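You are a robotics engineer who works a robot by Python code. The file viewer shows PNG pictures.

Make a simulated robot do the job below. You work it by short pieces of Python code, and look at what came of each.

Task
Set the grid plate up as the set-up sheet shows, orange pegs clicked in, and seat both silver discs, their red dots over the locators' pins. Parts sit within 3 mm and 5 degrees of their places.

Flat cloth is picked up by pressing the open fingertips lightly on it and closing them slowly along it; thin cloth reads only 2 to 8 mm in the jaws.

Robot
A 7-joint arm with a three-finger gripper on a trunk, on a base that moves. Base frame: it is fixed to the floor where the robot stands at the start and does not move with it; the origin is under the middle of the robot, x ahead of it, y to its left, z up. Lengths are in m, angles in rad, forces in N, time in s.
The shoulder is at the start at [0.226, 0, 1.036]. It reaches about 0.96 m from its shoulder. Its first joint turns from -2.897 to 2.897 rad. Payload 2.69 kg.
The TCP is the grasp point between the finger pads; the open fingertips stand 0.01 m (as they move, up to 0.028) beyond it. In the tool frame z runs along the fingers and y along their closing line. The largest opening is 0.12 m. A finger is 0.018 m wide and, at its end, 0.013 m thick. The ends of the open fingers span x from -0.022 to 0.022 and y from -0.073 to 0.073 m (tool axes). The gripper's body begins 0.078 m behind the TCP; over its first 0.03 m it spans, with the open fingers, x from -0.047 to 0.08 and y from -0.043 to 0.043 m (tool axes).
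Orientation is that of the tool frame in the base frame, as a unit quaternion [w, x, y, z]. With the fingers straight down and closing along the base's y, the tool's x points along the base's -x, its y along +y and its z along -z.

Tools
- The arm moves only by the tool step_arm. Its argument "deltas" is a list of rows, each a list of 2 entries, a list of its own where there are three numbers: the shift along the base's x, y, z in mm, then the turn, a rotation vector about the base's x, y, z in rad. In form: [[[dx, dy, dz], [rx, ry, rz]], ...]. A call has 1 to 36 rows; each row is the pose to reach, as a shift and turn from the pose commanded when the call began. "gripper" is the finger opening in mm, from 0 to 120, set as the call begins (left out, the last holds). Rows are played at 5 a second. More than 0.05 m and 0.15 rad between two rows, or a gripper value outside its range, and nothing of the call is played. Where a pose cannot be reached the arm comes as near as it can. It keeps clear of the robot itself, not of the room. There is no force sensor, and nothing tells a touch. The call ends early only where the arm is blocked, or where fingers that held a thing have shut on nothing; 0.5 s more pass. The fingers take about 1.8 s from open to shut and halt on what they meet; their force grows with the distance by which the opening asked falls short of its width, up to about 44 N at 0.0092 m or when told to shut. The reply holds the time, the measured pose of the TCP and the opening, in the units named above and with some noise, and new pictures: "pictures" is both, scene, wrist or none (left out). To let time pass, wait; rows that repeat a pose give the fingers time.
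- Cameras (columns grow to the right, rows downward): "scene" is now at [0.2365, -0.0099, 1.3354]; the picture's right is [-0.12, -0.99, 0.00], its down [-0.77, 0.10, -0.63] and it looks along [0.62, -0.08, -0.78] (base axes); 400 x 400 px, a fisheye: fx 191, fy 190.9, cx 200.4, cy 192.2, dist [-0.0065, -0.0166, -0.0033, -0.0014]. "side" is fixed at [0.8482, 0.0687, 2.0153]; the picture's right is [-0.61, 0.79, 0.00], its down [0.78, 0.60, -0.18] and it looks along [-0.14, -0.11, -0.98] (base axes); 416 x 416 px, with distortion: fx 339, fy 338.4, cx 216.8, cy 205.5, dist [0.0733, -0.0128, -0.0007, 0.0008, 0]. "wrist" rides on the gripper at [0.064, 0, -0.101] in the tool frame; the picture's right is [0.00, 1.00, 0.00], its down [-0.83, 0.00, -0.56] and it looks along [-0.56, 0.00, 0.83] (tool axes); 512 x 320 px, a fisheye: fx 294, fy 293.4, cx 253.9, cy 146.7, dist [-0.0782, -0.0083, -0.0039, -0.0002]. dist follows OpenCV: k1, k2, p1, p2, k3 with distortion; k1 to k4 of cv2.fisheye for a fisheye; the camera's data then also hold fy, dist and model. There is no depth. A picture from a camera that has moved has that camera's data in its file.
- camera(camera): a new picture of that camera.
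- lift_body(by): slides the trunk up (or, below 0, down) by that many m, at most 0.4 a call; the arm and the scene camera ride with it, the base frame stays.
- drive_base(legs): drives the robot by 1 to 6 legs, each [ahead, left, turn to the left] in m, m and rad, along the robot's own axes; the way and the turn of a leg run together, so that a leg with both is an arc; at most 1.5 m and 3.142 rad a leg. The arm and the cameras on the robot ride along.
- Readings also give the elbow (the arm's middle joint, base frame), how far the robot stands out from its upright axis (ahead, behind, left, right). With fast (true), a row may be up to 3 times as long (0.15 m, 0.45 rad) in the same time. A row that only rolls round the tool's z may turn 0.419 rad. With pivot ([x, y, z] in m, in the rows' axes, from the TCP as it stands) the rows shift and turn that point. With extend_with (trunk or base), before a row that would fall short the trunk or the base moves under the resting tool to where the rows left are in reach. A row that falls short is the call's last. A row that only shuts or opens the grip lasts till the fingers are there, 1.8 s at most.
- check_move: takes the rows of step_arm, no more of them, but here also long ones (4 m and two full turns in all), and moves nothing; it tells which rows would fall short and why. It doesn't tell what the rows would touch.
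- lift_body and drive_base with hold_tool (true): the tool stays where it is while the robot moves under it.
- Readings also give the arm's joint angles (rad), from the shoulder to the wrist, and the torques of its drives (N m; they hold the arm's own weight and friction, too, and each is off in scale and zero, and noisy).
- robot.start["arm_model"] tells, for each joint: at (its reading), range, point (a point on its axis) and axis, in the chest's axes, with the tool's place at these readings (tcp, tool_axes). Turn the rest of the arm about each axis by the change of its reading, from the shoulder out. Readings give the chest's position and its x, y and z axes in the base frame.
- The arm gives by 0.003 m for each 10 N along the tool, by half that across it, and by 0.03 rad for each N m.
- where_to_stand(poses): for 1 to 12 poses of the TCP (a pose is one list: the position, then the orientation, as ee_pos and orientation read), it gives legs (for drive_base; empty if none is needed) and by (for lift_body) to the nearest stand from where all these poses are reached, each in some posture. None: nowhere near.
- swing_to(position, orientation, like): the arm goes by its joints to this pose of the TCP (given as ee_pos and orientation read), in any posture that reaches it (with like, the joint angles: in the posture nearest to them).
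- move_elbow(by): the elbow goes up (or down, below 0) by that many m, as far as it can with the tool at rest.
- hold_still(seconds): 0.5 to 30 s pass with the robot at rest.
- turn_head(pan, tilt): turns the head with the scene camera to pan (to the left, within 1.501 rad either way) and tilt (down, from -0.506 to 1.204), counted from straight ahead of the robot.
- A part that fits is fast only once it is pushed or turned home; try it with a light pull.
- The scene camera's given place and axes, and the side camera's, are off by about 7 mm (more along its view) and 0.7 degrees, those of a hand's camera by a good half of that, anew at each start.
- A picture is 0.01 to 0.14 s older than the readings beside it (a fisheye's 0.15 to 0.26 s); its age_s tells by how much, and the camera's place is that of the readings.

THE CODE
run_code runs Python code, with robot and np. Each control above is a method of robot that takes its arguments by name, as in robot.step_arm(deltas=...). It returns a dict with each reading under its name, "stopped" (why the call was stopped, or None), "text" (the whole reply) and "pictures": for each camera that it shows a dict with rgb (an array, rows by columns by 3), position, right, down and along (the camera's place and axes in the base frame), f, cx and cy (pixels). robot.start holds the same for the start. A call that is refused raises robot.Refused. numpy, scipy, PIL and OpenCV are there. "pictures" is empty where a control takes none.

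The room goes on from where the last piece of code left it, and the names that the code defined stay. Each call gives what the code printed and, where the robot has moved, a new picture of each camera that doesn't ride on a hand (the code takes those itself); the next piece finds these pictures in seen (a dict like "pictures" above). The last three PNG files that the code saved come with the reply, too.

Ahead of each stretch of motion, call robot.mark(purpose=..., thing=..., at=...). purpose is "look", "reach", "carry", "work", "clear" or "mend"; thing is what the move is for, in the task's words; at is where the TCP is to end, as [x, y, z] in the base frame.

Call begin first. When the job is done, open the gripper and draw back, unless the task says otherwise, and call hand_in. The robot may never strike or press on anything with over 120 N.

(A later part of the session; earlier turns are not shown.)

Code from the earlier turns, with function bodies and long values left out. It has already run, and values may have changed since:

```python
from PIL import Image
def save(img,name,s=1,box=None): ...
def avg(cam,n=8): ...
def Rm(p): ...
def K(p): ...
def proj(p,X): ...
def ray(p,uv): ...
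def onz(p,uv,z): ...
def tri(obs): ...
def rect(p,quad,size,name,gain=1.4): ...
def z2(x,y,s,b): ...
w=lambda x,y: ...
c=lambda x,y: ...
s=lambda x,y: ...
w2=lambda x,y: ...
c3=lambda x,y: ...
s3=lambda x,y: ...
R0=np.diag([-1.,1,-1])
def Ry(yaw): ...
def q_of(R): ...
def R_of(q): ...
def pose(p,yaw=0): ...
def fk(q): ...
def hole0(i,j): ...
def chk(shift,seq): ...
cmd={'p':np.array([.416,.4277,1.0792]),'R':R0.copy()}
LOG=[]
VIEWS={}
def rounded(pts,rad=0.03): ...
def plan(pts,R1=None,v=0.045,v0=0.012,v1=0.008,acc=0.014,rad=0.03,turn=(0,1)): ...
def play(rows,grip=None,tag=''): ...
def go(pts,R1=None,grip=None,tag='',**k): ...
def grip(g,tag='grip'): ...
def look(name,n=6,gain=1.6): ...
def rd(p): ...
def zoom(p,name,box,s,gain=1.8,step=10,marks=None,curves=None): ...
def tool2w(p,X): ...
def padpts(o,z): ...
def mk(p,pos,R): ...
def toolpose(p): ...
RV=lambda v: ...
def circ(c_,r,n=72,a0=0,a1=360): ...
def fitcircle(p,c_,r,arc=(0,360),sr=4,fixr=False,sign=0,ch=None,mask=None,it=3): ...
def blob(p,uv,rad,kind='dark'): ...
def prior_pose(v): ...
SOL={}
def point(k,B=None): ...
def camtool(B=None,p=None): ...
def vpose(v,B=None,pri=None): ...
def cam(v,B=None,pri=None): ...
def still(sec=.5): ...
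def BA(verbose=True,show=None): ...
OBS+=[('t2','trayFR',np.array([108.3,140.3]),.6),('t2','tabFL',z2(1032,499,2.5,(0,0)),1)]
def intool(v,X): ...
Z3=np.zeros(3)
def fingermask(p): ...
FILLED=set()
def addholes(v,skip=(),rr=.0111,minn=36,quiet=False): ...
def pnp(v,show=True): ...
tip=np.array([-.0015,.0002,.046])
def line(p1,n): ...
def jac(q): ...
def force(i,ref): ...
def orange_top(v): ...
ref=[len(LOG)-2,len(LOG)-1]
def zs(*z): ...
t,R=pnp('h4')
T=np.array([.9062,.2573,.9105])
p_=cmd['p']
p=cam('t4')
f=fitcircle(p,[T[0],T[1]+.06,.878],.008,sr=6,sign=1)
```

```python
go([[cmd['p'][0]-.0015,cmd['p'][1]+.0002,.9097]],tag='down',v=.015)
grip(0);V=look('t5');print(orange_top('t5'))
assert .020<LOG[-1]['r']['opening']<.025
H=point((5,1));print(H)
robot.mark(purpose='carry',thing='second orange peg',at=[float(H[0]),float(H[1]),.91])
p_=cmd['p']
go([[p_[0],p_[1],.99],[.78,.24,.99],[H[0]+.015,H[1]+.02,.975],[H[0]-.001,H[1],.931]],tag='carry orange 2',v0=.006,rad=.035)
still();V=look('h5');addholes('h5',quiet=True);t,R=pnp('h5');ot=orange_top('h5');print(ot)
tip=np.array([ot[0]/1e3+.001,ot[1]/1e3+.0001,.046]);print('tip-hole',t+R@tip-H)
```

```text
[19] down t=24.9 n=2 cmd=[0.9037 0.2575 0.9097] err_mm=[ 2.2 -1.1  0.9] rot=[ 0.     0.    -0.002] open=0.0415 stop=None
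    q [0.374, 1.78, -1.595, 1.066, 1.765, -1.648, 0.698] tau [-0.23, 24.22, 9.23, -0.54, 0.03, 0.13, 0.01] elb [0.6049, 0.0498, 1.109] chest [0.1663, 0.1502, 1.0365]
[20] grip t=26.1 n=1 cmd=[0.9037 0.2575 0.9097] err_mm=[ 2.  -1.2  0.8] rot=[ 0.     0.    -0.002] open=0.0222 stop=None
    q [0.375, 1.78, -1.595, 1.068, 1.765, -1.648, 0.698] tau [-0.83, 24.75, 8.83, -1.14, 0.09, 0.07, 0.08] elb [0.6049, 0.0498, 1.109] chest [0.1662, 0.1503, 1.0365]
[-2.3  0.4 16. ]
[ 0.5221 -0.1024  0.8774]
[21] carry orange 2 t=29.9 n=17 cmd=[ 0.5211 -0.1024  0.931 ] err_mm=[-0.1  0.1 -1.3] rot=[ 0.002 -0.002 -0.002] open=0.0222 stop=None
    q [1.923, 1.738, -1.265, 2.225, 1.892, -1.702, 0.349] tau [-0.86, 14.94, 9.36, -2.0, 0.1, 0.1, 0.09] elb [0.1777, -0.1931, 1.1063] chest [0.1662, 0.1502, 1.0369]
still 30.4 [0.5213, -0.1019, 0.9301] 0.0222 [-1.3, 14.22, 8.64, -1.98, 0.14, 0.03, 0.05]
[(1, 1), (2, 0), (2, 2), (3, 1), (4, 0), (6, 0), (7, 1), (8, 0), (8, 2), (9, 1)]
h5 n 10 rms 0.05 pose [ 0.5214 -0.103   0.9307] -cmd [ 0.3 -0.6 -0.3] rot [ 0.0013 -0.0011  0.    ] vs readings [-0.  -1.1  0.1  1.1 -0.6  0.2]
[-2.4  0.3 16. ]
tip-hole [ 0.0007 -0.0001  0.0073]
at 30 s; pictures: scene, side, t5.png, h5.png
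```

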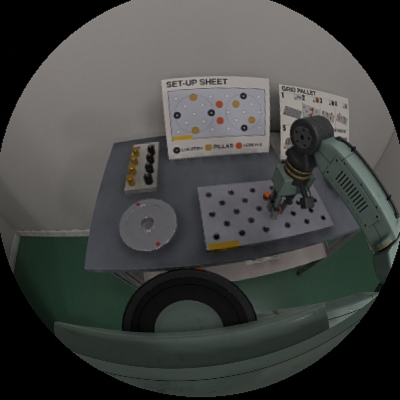

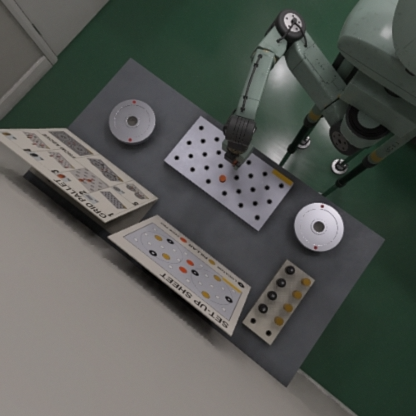

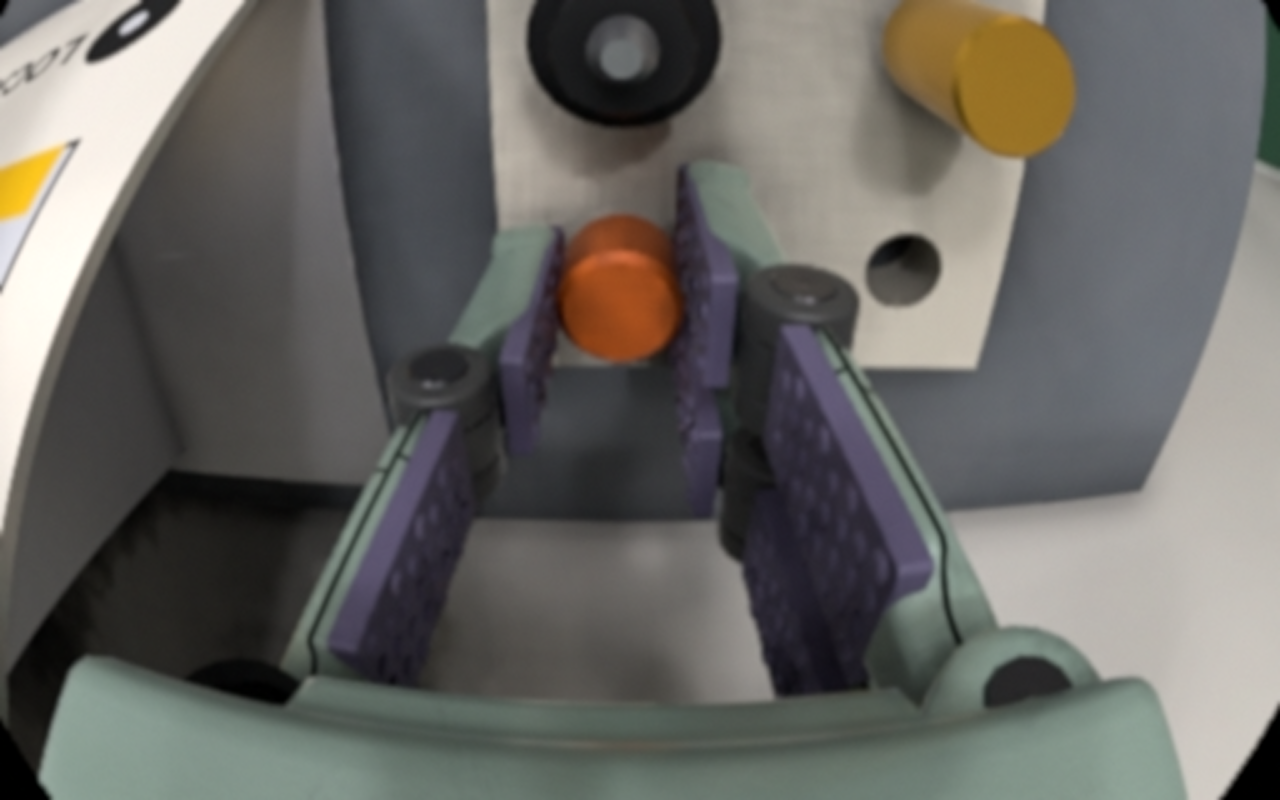

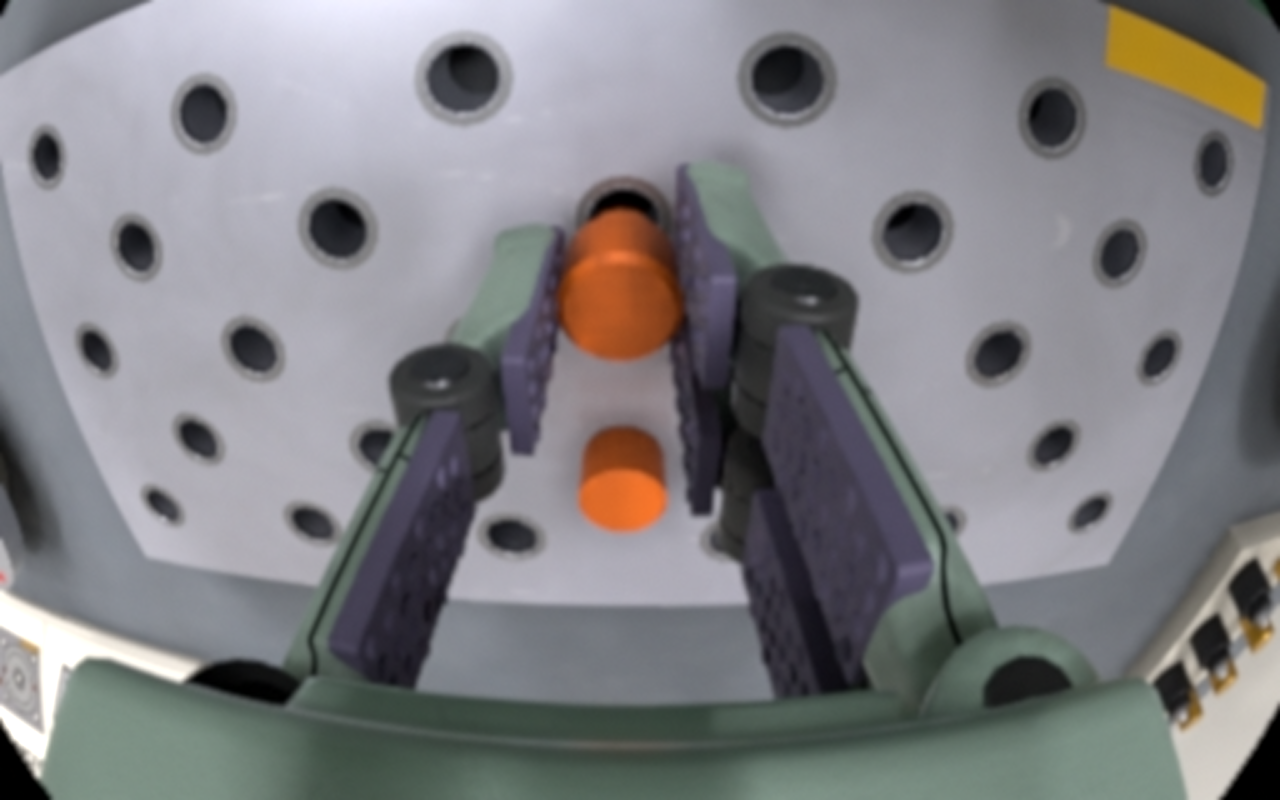

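```python
ref=[len(LOG)-2,len(LOG)-1]
x,y=cmd['p'][0]-.0006,cmd['p'][1]+.0001
robot.mark(purpose='work',thing='second orange peg',at=[float(x),float(y),.9095])
play([(np.array([x,y,z]),Z3) for z in(.926,.921,.916,.911,.907,.903,.9005)],tag='insert+press')
print('F',force([-1],ref))
assert LOG[-1]['r']['ee_pos'][2]<.913
play(zs(.906,.910,.9125),tag='pull')
still();V=look('h6');addholes('h6',quiet=True);t,R=pnp('h6')
print('tip-hole',t+R@tip-H,'F',force([-1,-2],ref),orange_top('h6'))
```

```text
[23] insert+press t=32.0 n=7 cmd=[ 0.5205 -0.1023  0.9005] err_mm=[1.  0.2 9.8] rot=[-0.006 -0.008  0.   ] open=0.0222 stop=None
    q [1.927, 1.705, -1.309, 2.253, 1.834, -1.679, 0.36] tau [-0.83, 10.21, 1.85, 1.93, 0.85, -0.13, 0.04] elb [0.1745, -0.1948, 1.0919] chest [0.1657, 0.1499, 1.0377]
F [ 2.1 -3.2 22.5]
[24] pull t=32.9 n=3 cmd=[ 0.5205 -0.1023  0.9125] err_mm=[ 1.2 -0.  -2. ] rot=[ 0.    -0.002 -0.002] open=0.0222 stop=None
    q [1.93, 1.714, -1.309, 2.25, 1.847, -1.676, 0.354] tau [0.19, 14.57, 10.34, -1.55, 0.5, -0.8, 0.02] elb [0.1731, -0.1927, 1.0965] chest [0.1661, 0.151, 1.0366]
still 33.4 [0.5217, -0.1022, 0.9105] 0.0222 [-0.07, 15.01, 10.5, -1.62, 0.62, -0.7, 0.01]
[(1, 1), (2, 0), (2, 2), (3, 1), (4, 0), (6, 0), (7, 1), (8, 0), (8, 2), (9, 1)]
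h6 n 10 rms 0.05 pose [ 0.5208 -0.1026  0.9097] -cmd [ 0.2 -0.3 -2.8] rot [ 0.0009 -0.0041  0.0003] vs readings [ 0.1 -0.4 -0.4  1.3  0.3 -0.3]
tip-hole [ 0.0002  0.0002 -0.0137] F [ 4.  -0.7 -5.2] [-2.4  0.4 16. ]
at 33 s; pictures: scene, side, h6.png
```

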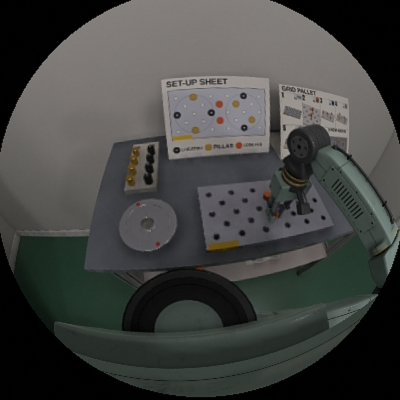

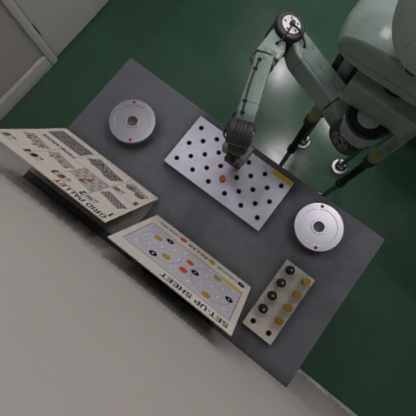

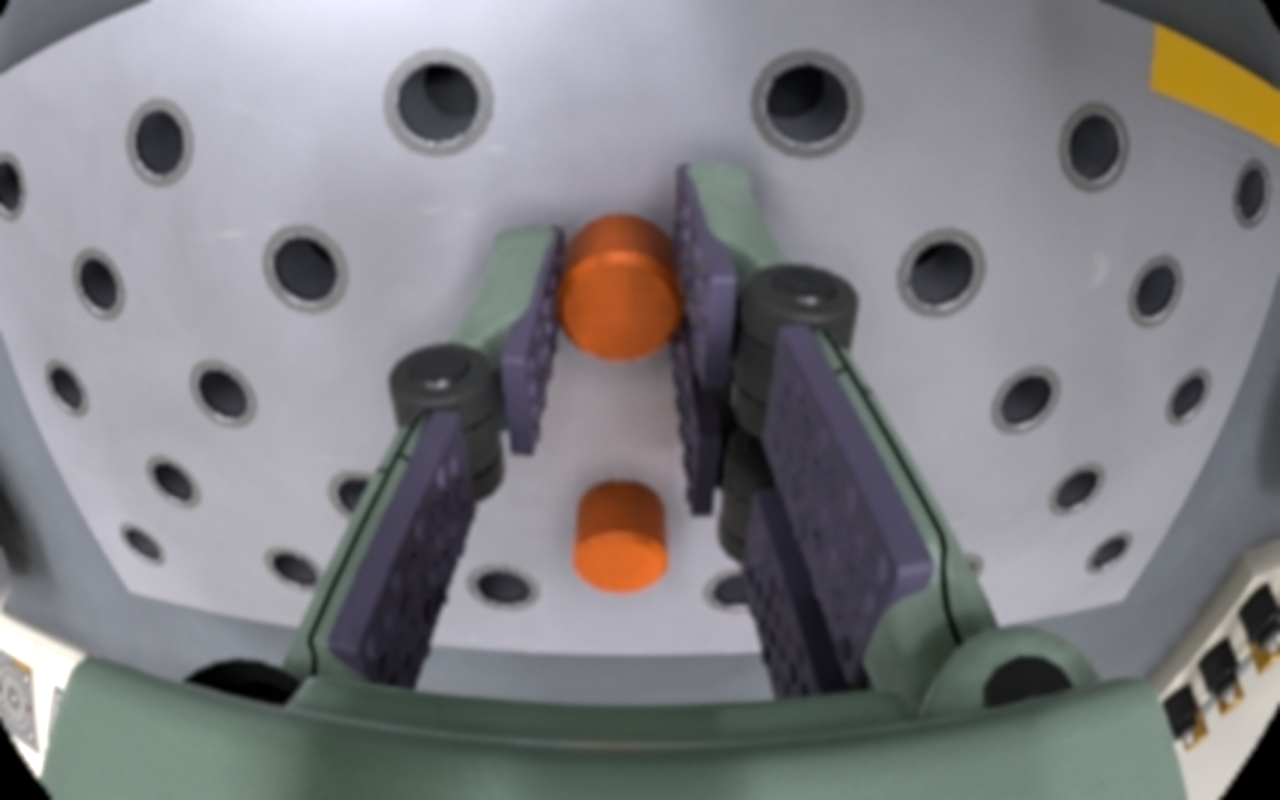

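```python
FILLED.add((5,1))
for v in('t3','t4','t5'):
    p=cam(v)
    f=fitcircle(p,point('pil3'),.012,(-80,80) if v=='t3' else(-10,130),sr=5);print(v,'pil3',f['c'],f['r'],f['n']);OBS.append((v,'pil3',f['uv'],.4))
    if v!='t3':
        f=fitcircle(p,[.906,.318,.878],.0087,sr=5,sign=1);print(v,'hole',f['c'],f['r'],f['n']);OBS.append((v,'th4L',f['uv'],.3))
L3=np.array([.856,.2578])
for v in('t2','t3','t4','t5'):
    p=cam(v);uv={'t2':(80,30.5),'t3':(78,39),'t4':(247.5,5.5),'t5':(248,23.5)}[v]
    f=fitcircle(p,onz(p,uv,.921)[0],.0027,sr=3);print(v,'pin',f['c'],f['r'],f['n']);OBS.append((v,'pin3',f['uv'],.4))
OBS.append(('t1','pin3',np.array([134.5,8.5]),.6))
BA(False,['ppin3','ppil3','pth4L','vt3','vt4','vt5','ppil0','ppil1','ppil2'])
ims=[]
P3=point('pin3')
for v,box in(('t3',(60,0,170,80)),('t0',(100,35,210,115)),('t5',(195,0,305,80)),('W1',(110,200,220,280))):
    p=cam(v);cu=[]
    for dx in(0,-.15):
        cu+=[proj(p,circ([P3[0]+dx,P3[1],z],r_,24)) for z,r_ in((.8775,.014),(.9045,.014),(.9115,.010),(.9115,.005),(P3[2],.0027))]
    ims.append(zoom(p,None,box,6,gain=2.6,curves=cu,step=0))
Image.fromarray(np.vstack([np.hstack(ims[:2]),np.hstack(ims[2:])])).save('a.png')
zoom(VIEWS['h0'],'b.png',(440,160,512,290),8,gain=2.2,step=0);
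```

```text
t3 pil3 [0.8565 0.3188 0.9109] 0.011997076865946227 62
t4 pil3 [0.8561 0.3185 0.9109] 0.011919083427075542 72
t4 hole [0.9058 0.318  0.878 ] 0.008776610861932514 72
t5 pil3 [0.8564 0.3183 0.9109] 0.01201657838837253 72
t5 hole [0.9062 0.3174 0.878 ] 0.00886454603355129 72
t2 pin [0.856  0.2568 0.921 ] 0.0026583376405561474 71
t3 pin [0.8563 0.2579 0.921 ] 0.00265521400052402 70
t4 pin [0.8561 0.2584 0.921 ] 0.0026300192991335265 51
t5 pin [0.8564 0.2577 0.921 ] 0.002651969329263152 63
wm [-0.2  2.3 -0.3 -2.7 -5.2 -9.3]
plate [ 557.3 -102.1  877.4   -1.5   35. ]
tip [10.  27.8]
vt3 [-0.1 -0.6  0.1 -0.1  0.1  0.4]
vt4 [ 0.1 -0.3  0.2  0.1 -0.  -0.2]
vt5 [-0.1  0.3 -0.3 -0.1 -0.2 -0.4]
ppil0 [706.7 318.1 910. ]
ppil1 [756.5 318.  910. ]
ppil2 [806.6 317.9 910.5]
ppil3 [856.3 318.1 911.3]
ppin3 [856.  258.1 922.2]
pth4L [906.5 318.1 877. ]
t3 2 rms 0.07 []
t4 3 rms 0.09 []
t5 3 rms 0.09 []
at 33 s; pictures: a.png, b.png
```

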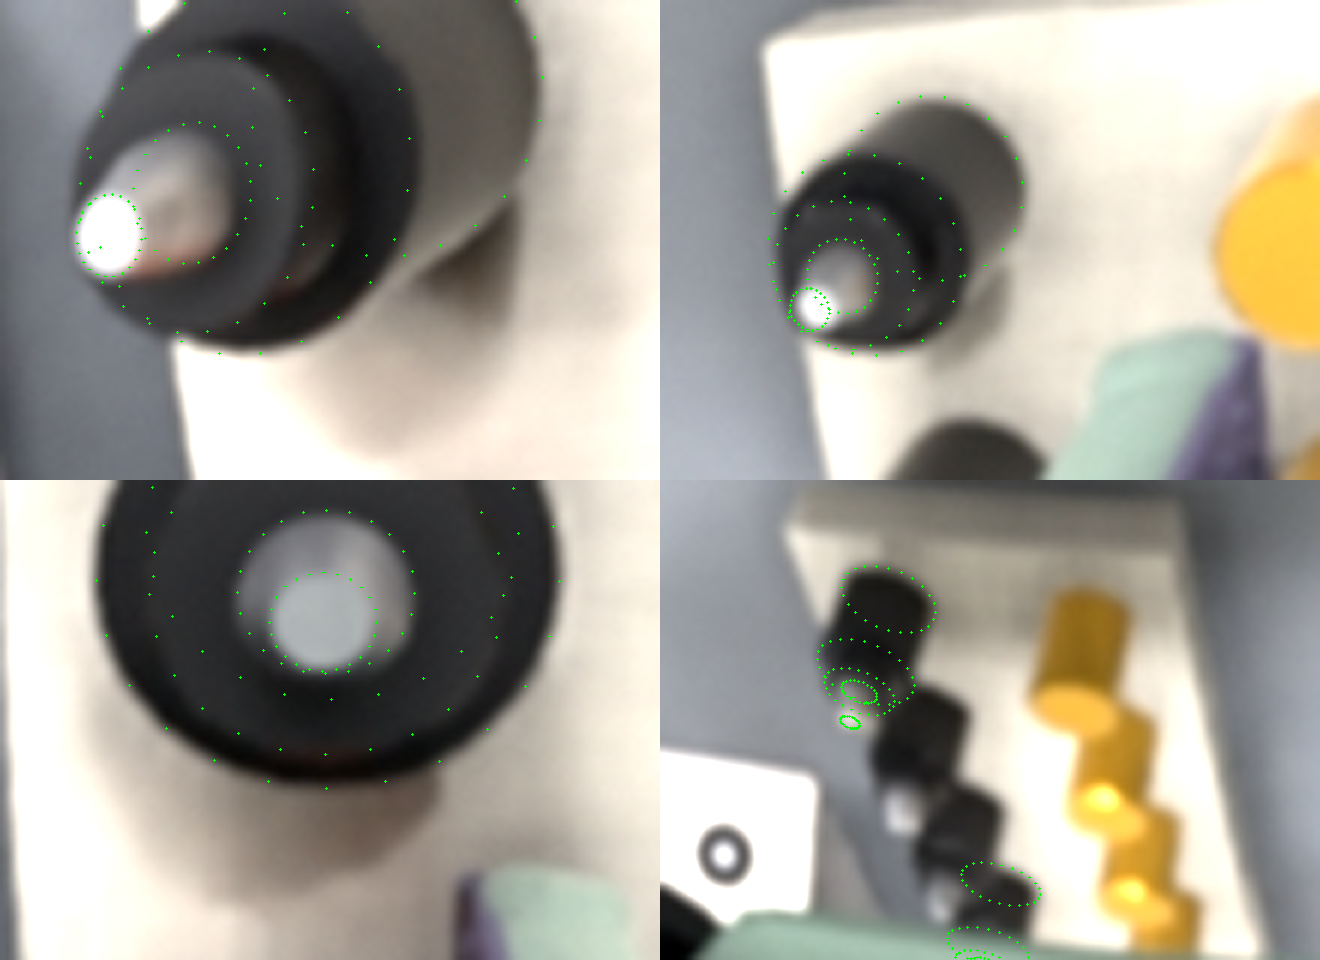

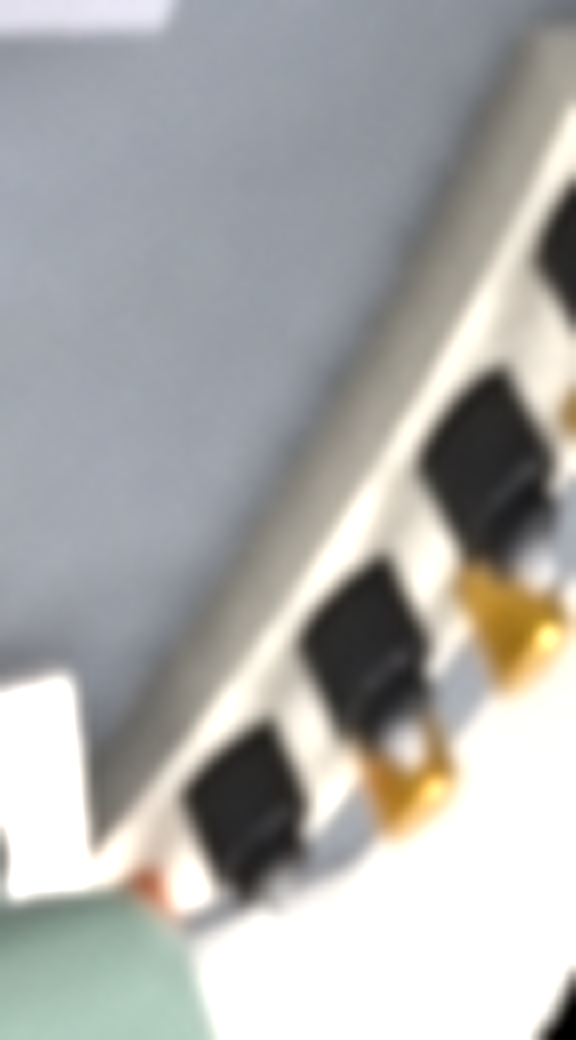

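```python
ZT=.877
def held(v,kind,zb,show=True):
    ct=camtool(p=VIEWS[v]);r_=.014 if kind=='loc' else .012
    if kind=='loc':
        top=fitcircle(ct,[0,0,zb-.045],.00265,sr=5,fixr=True,sign=0)
        b=fitcircle(ct,[0,0,zb],r_,(-55,55),sr=7,fixr=True,sign=1)
        best=None
        for dx in(-.001,0,.001):
            f=fitcircle(ct,[b['c'][0]+dx,b['c'][1],zb-.045],.00265,sr=2.5,fixr=True)
            if f and(best is None or f['n']>best['n']):best=f
        top=best
    else:
        b=fitcircle(ct,[0,0,zb],r_,(-55,55),sr=7,fixr=True,sign=-1,ch=[.7,.3,-1]);top=fitcircle(ct,[0,0,zb-.0343],r_,(125,235),sr=7,fixr=True,sign=-1,ch=[.7,.3,-1])
    print(v,'base',np.round(b['c']*1e3,1),b['n'],'top',np.round(top['c']*1e3,1),top['n'])
    if show: zoom(ct,'held.png',(195,45,300,185),7,gain=2.2,curves=[proj(ct,circ(b['c'],r_,40)),proj(ct,circ(top['c'],top['r'],24))])
    return b['c'],top['c']
def fetch(T,name,og,zc=.972,bias=(.001,0,.0005)):
    robot.mark(purpose='reach',thing=name,at=[float(x) for x in T])
    p_=cmd['p'];T=np.array(T)-bias
    r=go([[p_[0],p_[1],zc],[T[0],T[1],zc],T],R1=R0,grip=og,tag='to '+name,rad=.03,turn=(.2,.8),v1=.005)
    return np.array(r['ee_pos'])-(T+bias)
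def carry(k,name,zc,zb,b,yaw=0):
    H=point(k);R1=Ry(yaw);off=R1@np.array([b[0],b[1],zb])
    robot.mark(purpose='carry',thing=name,at=[float(x) for x in H-off])
    p_=cmd['p'];E=H-off+[0,0,.022]
    go([[p_[0],p_[1],zc],[E[0],E[1],zc],E],R1=R1,tag='carry '+name,v0=.006,rad=.03,turn=(.2,.85))
robot.mark(purpose='clear',thing='second orange peg',at=[.5205,-.1023,.96])
grip(46,'release')
e=fetch([.7065,.2581,.914],'locator',46);print(e)
```

```text
[26] release t=34.1 n=1 cmd=[ 0.5205 -0.1023  0.9125] err_mm=[-0.6  0.1  1.4] rot=[ 0.    -0.002 -0.002] open=0.0458 stop=None
    q [1.93, 1.717, -1.304, 2.248, 1.854, -1.681, 0.354] tau [-1.09, 14.07, 8.77, -1.63, 0.17, -0.01, -0.01] elb [0.1737, -0.1947, 1.0985] chest [0.1656, 0.1512, 1.0371]
[27] to locator t=37.4 n=14 cmd=[0.7055 0.2581 0.9135] err_mm=[1.  0.  0.8] rot=[ 0.    -0.002 -0.002] open=0.0458 stop=None
    q [0.761, 1.848, -1.459, 1.932, 1.868, -1.573, 1.189] tau [-1.03, 15.73, 10.27, -1.5, 0.01, 0.15, -0.01] elb [0.5399, -0.0611, 1.1377] chest [0.1666, 0.1498, 1.0357]
[0.     0.     0.0003]
at 37 s; pictures: scene, side
```

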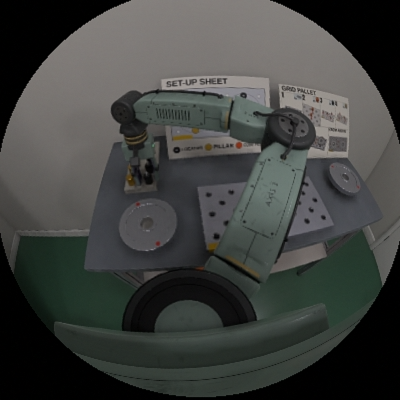

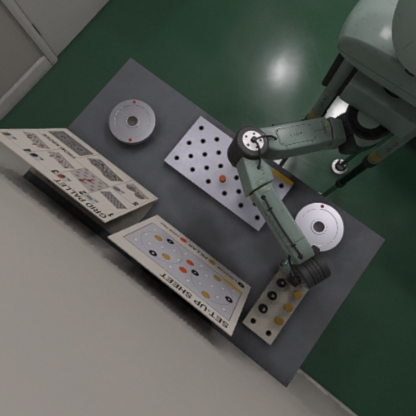

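```python
grip(0);V=look('l0');t,R=vpose('l0');print(t);zb=t[2]-ZT
b,top=held('l0','loc',zb);print(t+R@b)
```

```text
[28] grip t=38.3 n=1 cmd=[0.7055 0.2581 0.9135] err_mm=[1.2 0.3 1. ] rot=[ 0.    -0.002 -0.002] open=0.0288 stop=None
    q [0.761, 1.848, -1.459, 1.932, 1.868, -1.573, 1.189] tau [-1.17, 16.59, 9.6, -1.89, 0.15, 0.08, 0.04] elb [0.5399, -0.0611, 1.1377] chest [0.1666, 0.1498, 1.0357]
[0.707  0.2585 0.9141]
l0 base [ 0.8  0.1 37.1] 72 top [ 0.9  0.2 -7.9] 72
[0.7062 0.2585 0.877 ]
at 38 s; pictures: scene, side, l0.png, held.png
```

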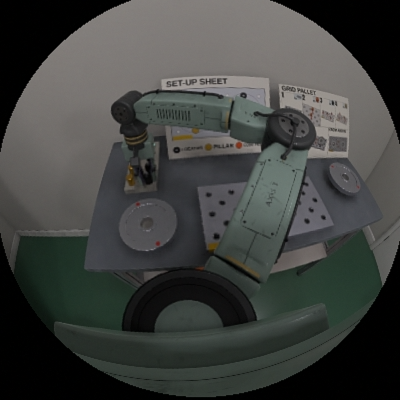

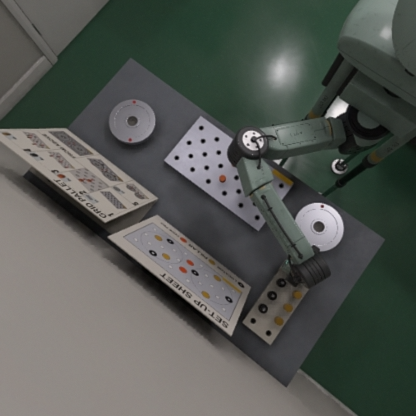

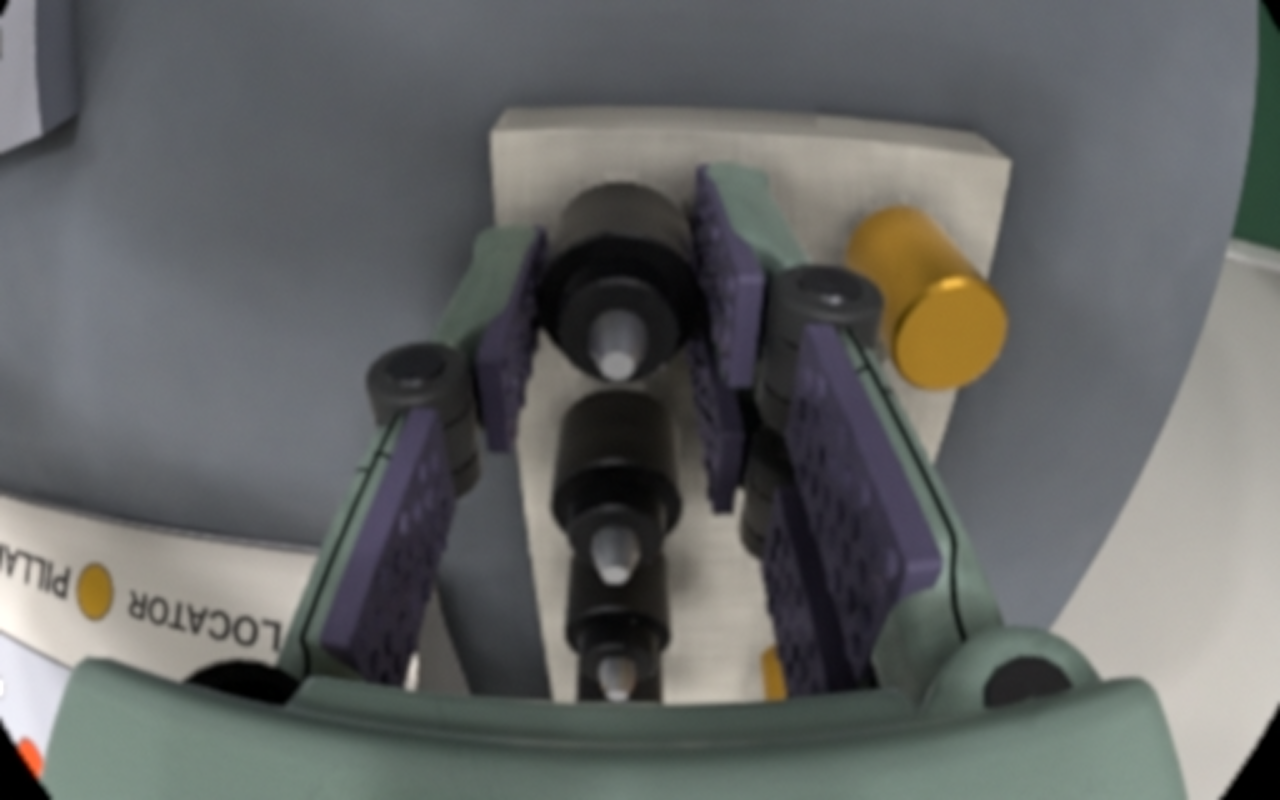

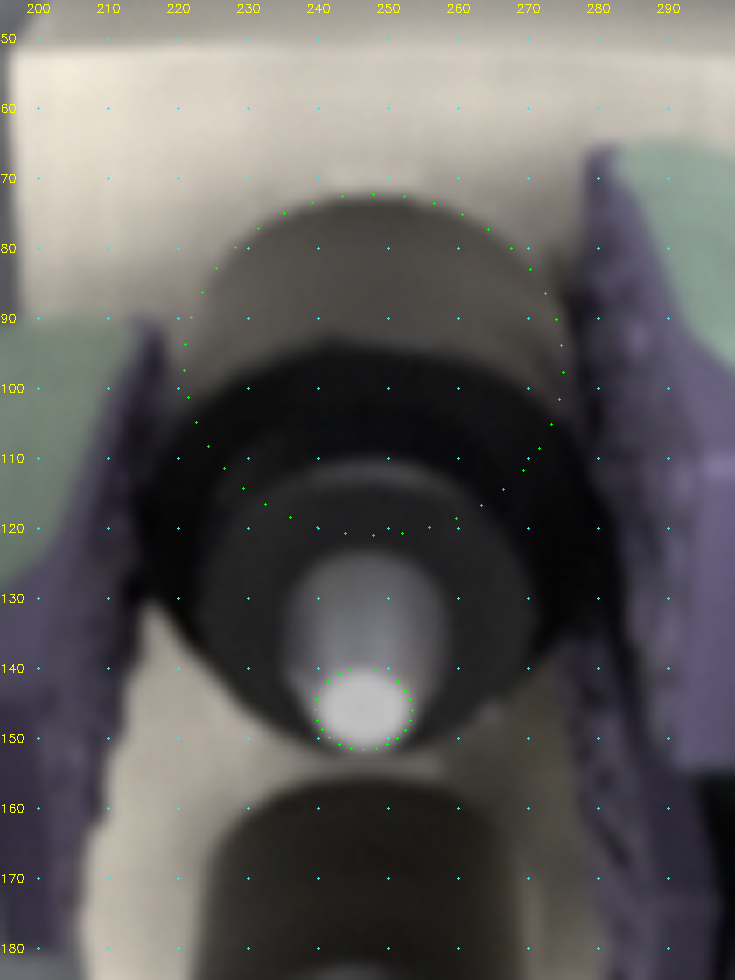

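```python
def carry(k,name,zc,zb,b,yaw=0,hov=.025):
    H=point(k);R1=Ry(yaw);off=R1@np.array([b[0],b[1],zb])
    robot.mark(purpose='carry',thing=name,at=[float(x) for x in H-off])
    p_=cmd['p'];E=H-off+[0,0,hov]
    go([[p_[0],p_[1],zc],[E[0],E[1],zc],E],R1=R1,tag='carry '+name,v0=.006,rad=.03,turn=(.2,.85))
def aim(v,k,kind,b,top):
    still();look(v);addholes(v,quiet=True);t,R=pnp(v);b2,top2=held(v,kind,b[2])
    tip=b+(top2-top)*0+[0,0,.013];e=t+R@tip-point(k);print('tip-hole',e,'moved in hand',np.round((top2-top)*1e3,1),np.round((b2-b)*1e3,1));return e
k=(8,4);carry(k,'locator',.975,zb,b);e=aim('l1',k,'loc',b,top)
C=avg('scene',8);p=mk(C,*(lambda d:(C['position']+d[:3],RV(d[3:])@Rm(C)))(SOL['C']/1e3));t,R=vpose('l1');u=proj(p,t)[0].astype(int)
zoom(C,'b.png',(u[0]-30,u[1]-20,u[0]+25,u[1]+35),14,marks=proj(p,[t+R@[0,0,zb+z] for z in(0,.01,.02)]+[point(k)]));
```

```text
[29] carry locator t=41.7 n=15 cmd=[ 0.628  -0.2073  0.9396] err_mm=[1.8 0.9 1.4] rot=[ 0.    -0.002 -0.002] open=0.0284 stop=None
    q [1.651, 1.77, -1.386, 1.705, 1.796, -1.723, 0.089] tau [-0.09, 19.33, 11.46, -0.95, 0.02, 0.06, 0.08] elb [0.2722, -0.2026, 1.115] chest [0.1667, 0.1497, 1.0359]
still 42.2 [0.6298, -0.2063, 0.9415] 0.0284 [-0.54, 19.41, 11.07, -1.88, 0.12, -0.04, 0.01]
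[(3, 3), (4, 2), (4, 4), (6, 4), (7, 3), (8, 4), (9, 3), (10, 4)]
l1 n 8 rms 0.05 pose [ 0.6285 -0.2061  0.9404] -cmd [0.5 1.2 0.8] rot [ 0.0002 -0.0016  0.0002] vs readings [-1.1 -0.4 -1.1 -0.4  0.  -0.4]
l1 base [ 2.8  1.3 37.1] 13 top [ 0.9  0.2 -7.9] 71
tip-hole [0.0006 0.0012 0.0128] moved in hand [-0. -0.  0.] [2.  1.3 0. ]
at 42 s; pictures: scene, side, l1.png, held.png, b.png
```

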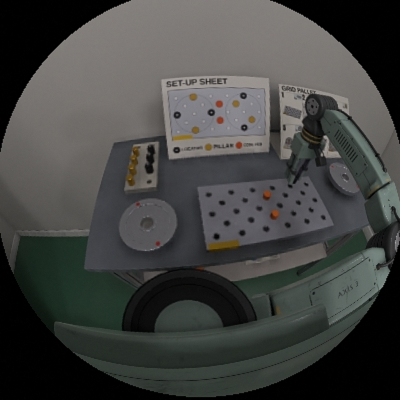

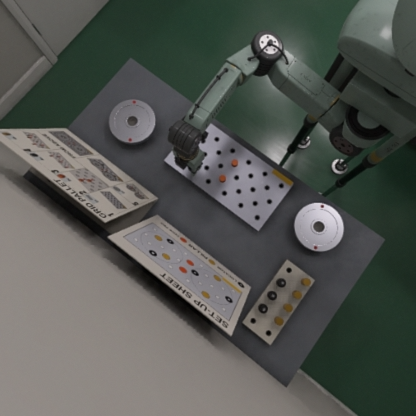

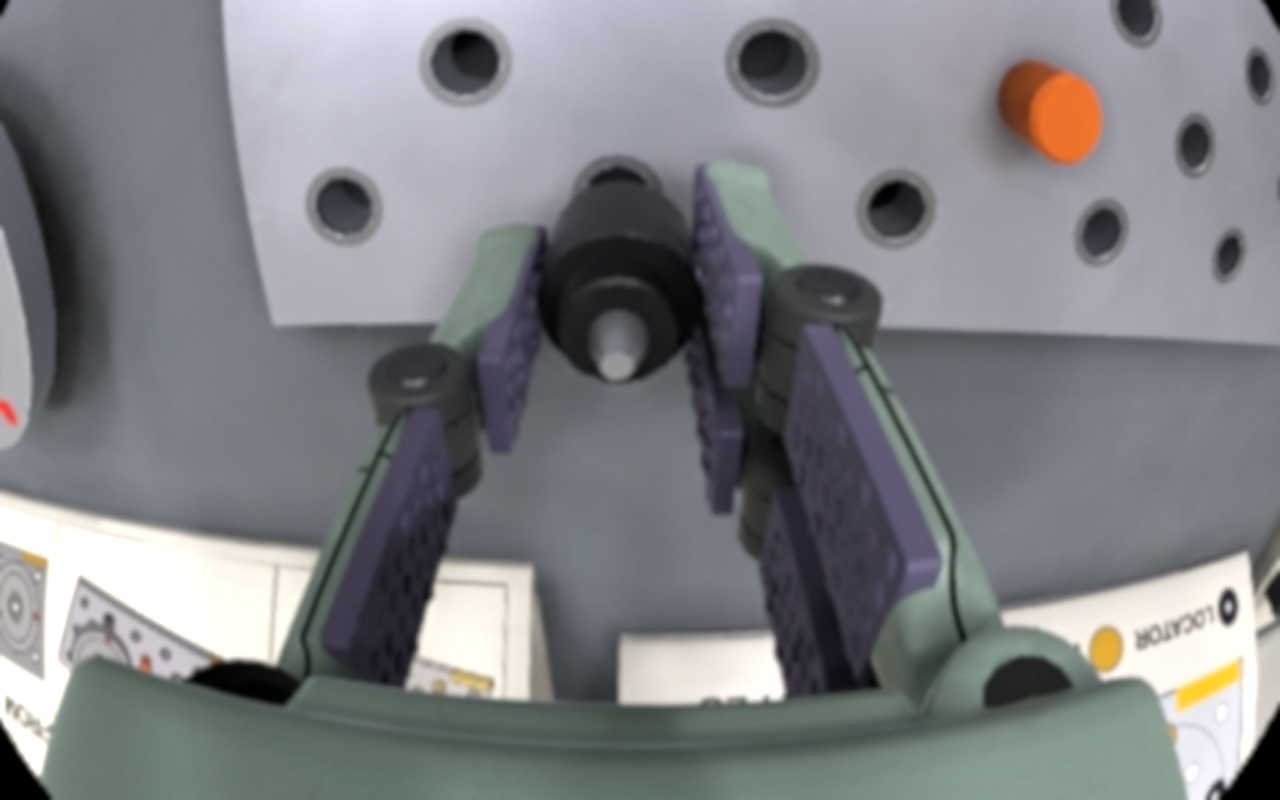

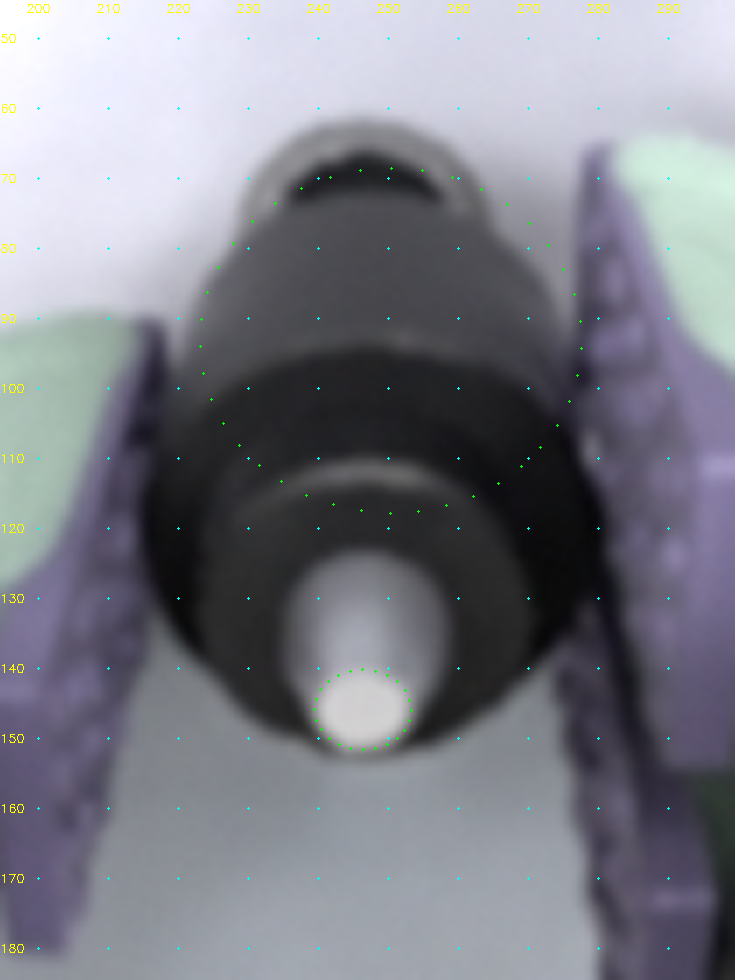

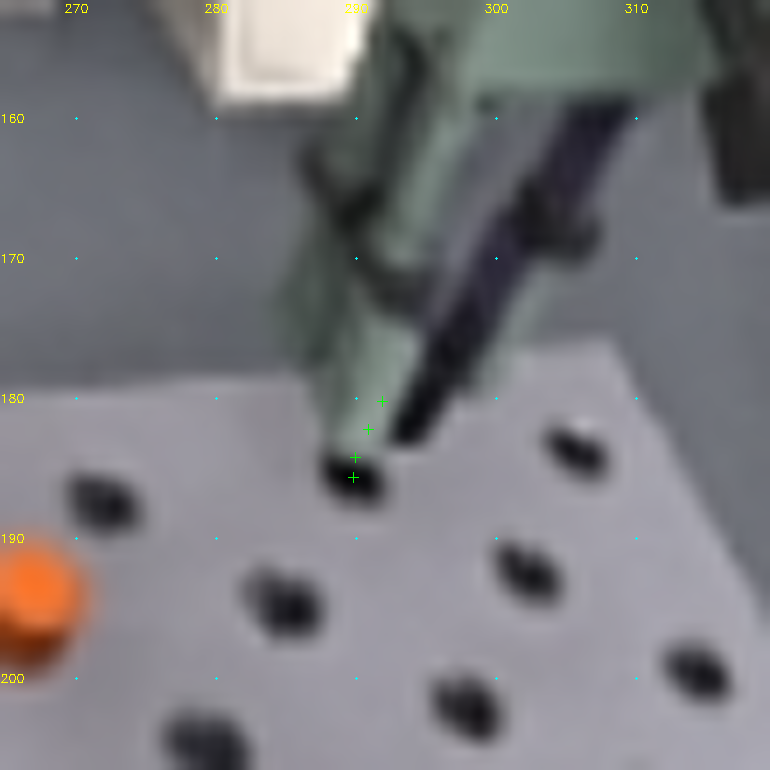

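```python
def insert(k,e,zb,over=.0025):
    ref=[len(LOG)-2,len(LOG)-1]
    x,y=cmd['p'][:2]-.85*e[:2];z1=point(k)[2]+zb
    r=play([(np.array([x,y,z1+z]),Z3) for z in(.019,.014,.009,.004,0,-over)],tag='insert')
    dz=r['ee_pos'][2]-z1;print('above seat',round(dz*1e3,1),'F',force([-1],ref));return dz
dz=insert(k,e,zb)
still();look('l2');addholes('l2',quiet=True);t,R=pnp('l2');b2,top2=held('l2','loc',zb);print('base-hole',t+R@b2-point(k),'top',t+R@top2-point(k))
```

```text
[31] insert t=43.6 n=6 cmd=[ 0.6275 -0.2083  0.9121] err_mm=[0.7 1.9 1.1] rot=[ 0.    -0.002 -0.002] open=0.0284 stop=None
    q [1.658, 1.73, -1.415, 1.73, 1.752, -1.695, 0.096] tau [-0.67, 17.69, 10.07, -1.07, 0.06, 0.01, 0.06] elb [0.2701, -0.2053, 1.0983] chest [0.1667, 0.1498, 1.0359]
above seat -1.4 F [-0.4 -0.3  4. ]
still 44.1 [0.6282, -0.2064, 0.9132] 0.0284 [-0.9, 17.68, 9.49, -0.67, 0.19, -0.1, 0.01]
[(4, 2), (4, 4), (6, 4), (7, 3), (9, 3), (10, 4)]
l2 n 6 rms 0.05 pose [ 0.6281 -0.2072  0.9135] -cmd [0.5 1.1 1.5] rot [ 0.0004 -0.0019  0.0003] vs readings [-0.2 -0.8  0.2  0.1 -0.1 -0.1]
l2 base [ 0.8  0.1 37.1] 72 top [ 0.9  0.2 -7.9] 69
base-hole [ 0.0001  0.0002 -0.001 ] top [-0.      0.0002  0.044 ]
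at 44 s; pictures: scene, side, l2.png, held.png
```

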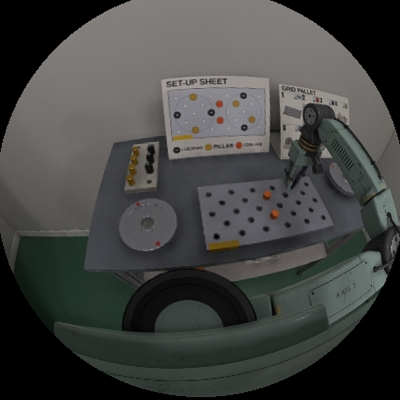

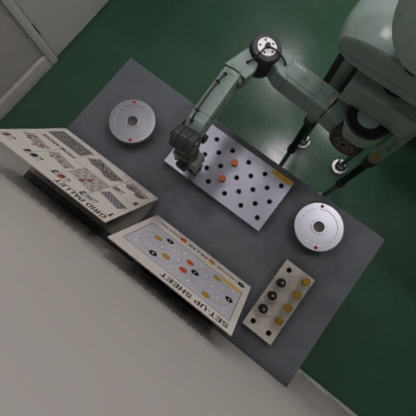

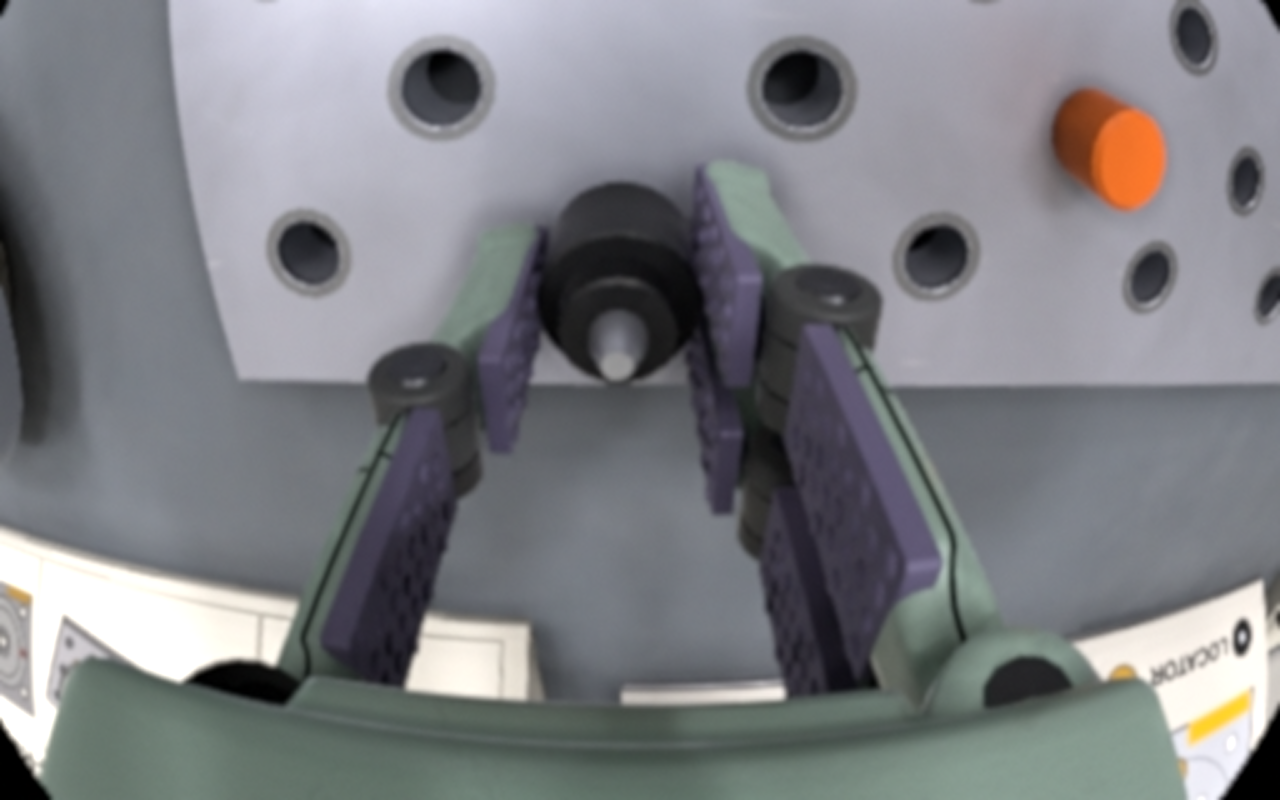

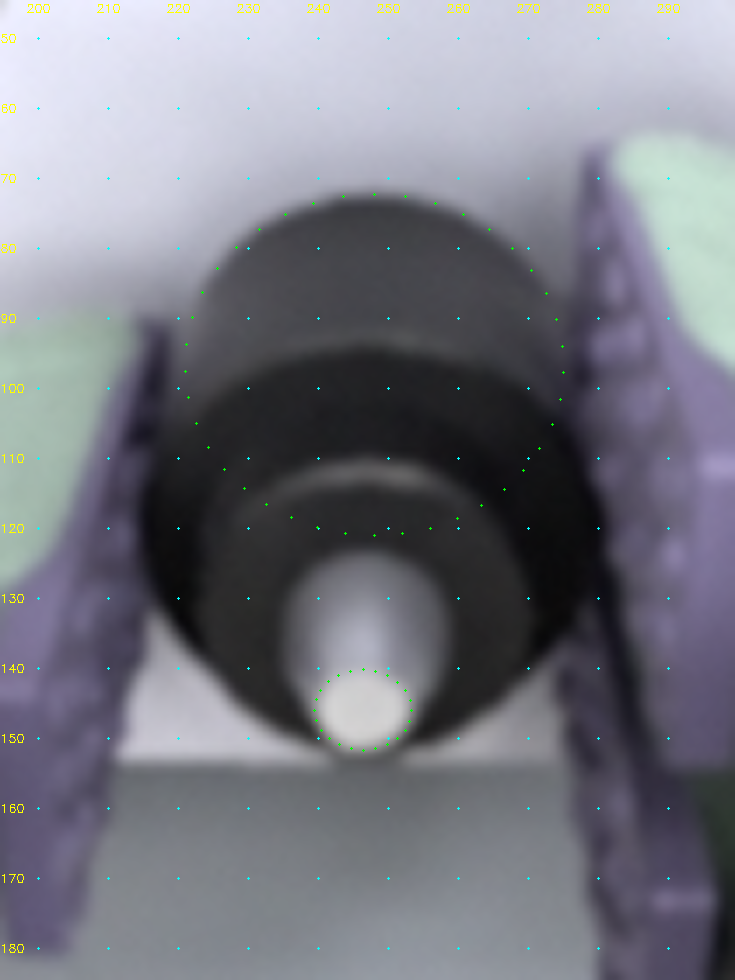

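```python
ZT=.8778
def release(name,og):
    robot.mark(purpose='clear',thing=name,at=[float(cmd['p'][0]),float(cmd['p'][1]),.97]);grip(og,'release')
def take(T,name,kind,v,og,zc=.972,bias=(.001,0,.0005)):
    e=fetch(T,name,og,zc,bias);print('arrive err',e)
    if np.abs(e[:2]).max()>.002: play([(cmd['p']-[e[0],e[1],0],Z3)],tag='centre')
    r=grip(0);look(v);t,R=vpose(v);zb=t[2]-ZT;b,top=held(v,kind,zb);print('part at',t+R@b)
    assert abs(r['opening']-(.0285 if kind=='loc' else .0245))<.002 and np.abs(b[:2]).max()<.003 and np.abs(b-top)[:2].max()<.0015
    return zb,b,top
FILLED.add(k);release('locator',46)
zb,b,top=take([.7563,.2582,.914],'locator','loc','l3',46)
k=(8,0);carry(k,'locator',.975,zb,b);e=aim('l4',k,'loc',b,top)
```

```text
[33] release t=44.9 n=1 cmd=[ 0.6275 -0.2083  0.9121] err_mm=[1.3 0.7 0.1] rot=[ 0.    -0.002 -0.002] open=0.0455 stop=None
    q [1.658, 1.728, -1.417, 1.73, 1.751, -1.695, 0.096] tau [-0.67, 18.69, 10.82, -0.67, 0.15, 0.06, 0.03] elb [0.2668, -0.2056, 1.0954] chest [0.1666, 0.1498, 1.0359]
[34] to locator t=48.5 n=16 cmd=[0.7553 0.2582 0.9135] err_mm=[ 1.3  0.8 -1.5] rot=[ 0.    -0.002 -0.002] open=0.0455 stop=None
    q [0.691, 1.859, -1.524, 1.759, 1.861, -1.562, 1.075] tau [-0.53, 17.82, 10.72, -1.42, 0.04, 0.13, -0.08] elb [0.5517, -0.0443, 1.1378] chest [0.1657, 0.1508, 1.0361]
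arrive err [ 0.0003  0.0008 -0.002 ]
[35] grip t=49.7 n=1 cmd=[0.7553 0.2582 0.9135] err_mm=[ 1.   0.7 -1.3] rot=[ 0.    -0.002 -0.002] open=0.0283 stop=None
    q [0.691, 1.859, -1.522, 1.761, 1.861, -1.562, 1.077] tau [-0.21, 18.05, 10.56, -2.39, -0.07, 0.09, 0.03] elb [0.5517, -0.0443, 1.1378] chest [0.1656, 0.1508, 1.0361]
l3 base [ 0.2  0.2 34.3] 72 top [  0.7   0.2 -10.7] 70
part at [0.7563 0.2587 0.8778]
[36] carry locator t=53.3 n=16 cmd=[ 0.4873 -0.2072  0.9367] err_mm=[ 1.1 -0.5  0.2] rot=[-0.002 -0.002 -0.002] open=0.0283 stop=None
    q [2.056, 1.759, -1.319, 2.025, 1.852, -1.707, 0.014] tau [-0.25, 15.81, 10.59, -2.09, 0.0, -0.03, -0.04] elb [0.1333, -0.1766, 1.111] chest [0.1678, 0.1504, 1.0372]
still 53.8 [0.4884, -0.2078, 0.9373] 0.0283 [-0.59, 16.08, 10.22, -1.86, 0.01, 0.0, -0.02]
[(4, 0), (6, 0), (8, 0), (8, 2), (10, 0)]
l4 n 5 rms 0.08 pose [ 0.4879 -0.2069  0.9361] -cmd [ 0.6  0.4 -0.6] rot [-0.0004 -0.0029 -0.0001] vs readings [-0.4  0.7 -1.2 -0.5 -0.3 -0.1]
l4 base [ 3.2  2.4 34.3] 26 top [  3.8   1.6 -10.7] 18
tip-hole [0.0007 0.0004 0.0114] moved in hand [3.1 1.4 0. ] [3.  2.2 0. ]
at 54 s; pictures: scene, side, l3.png, l4.png, held.png
```

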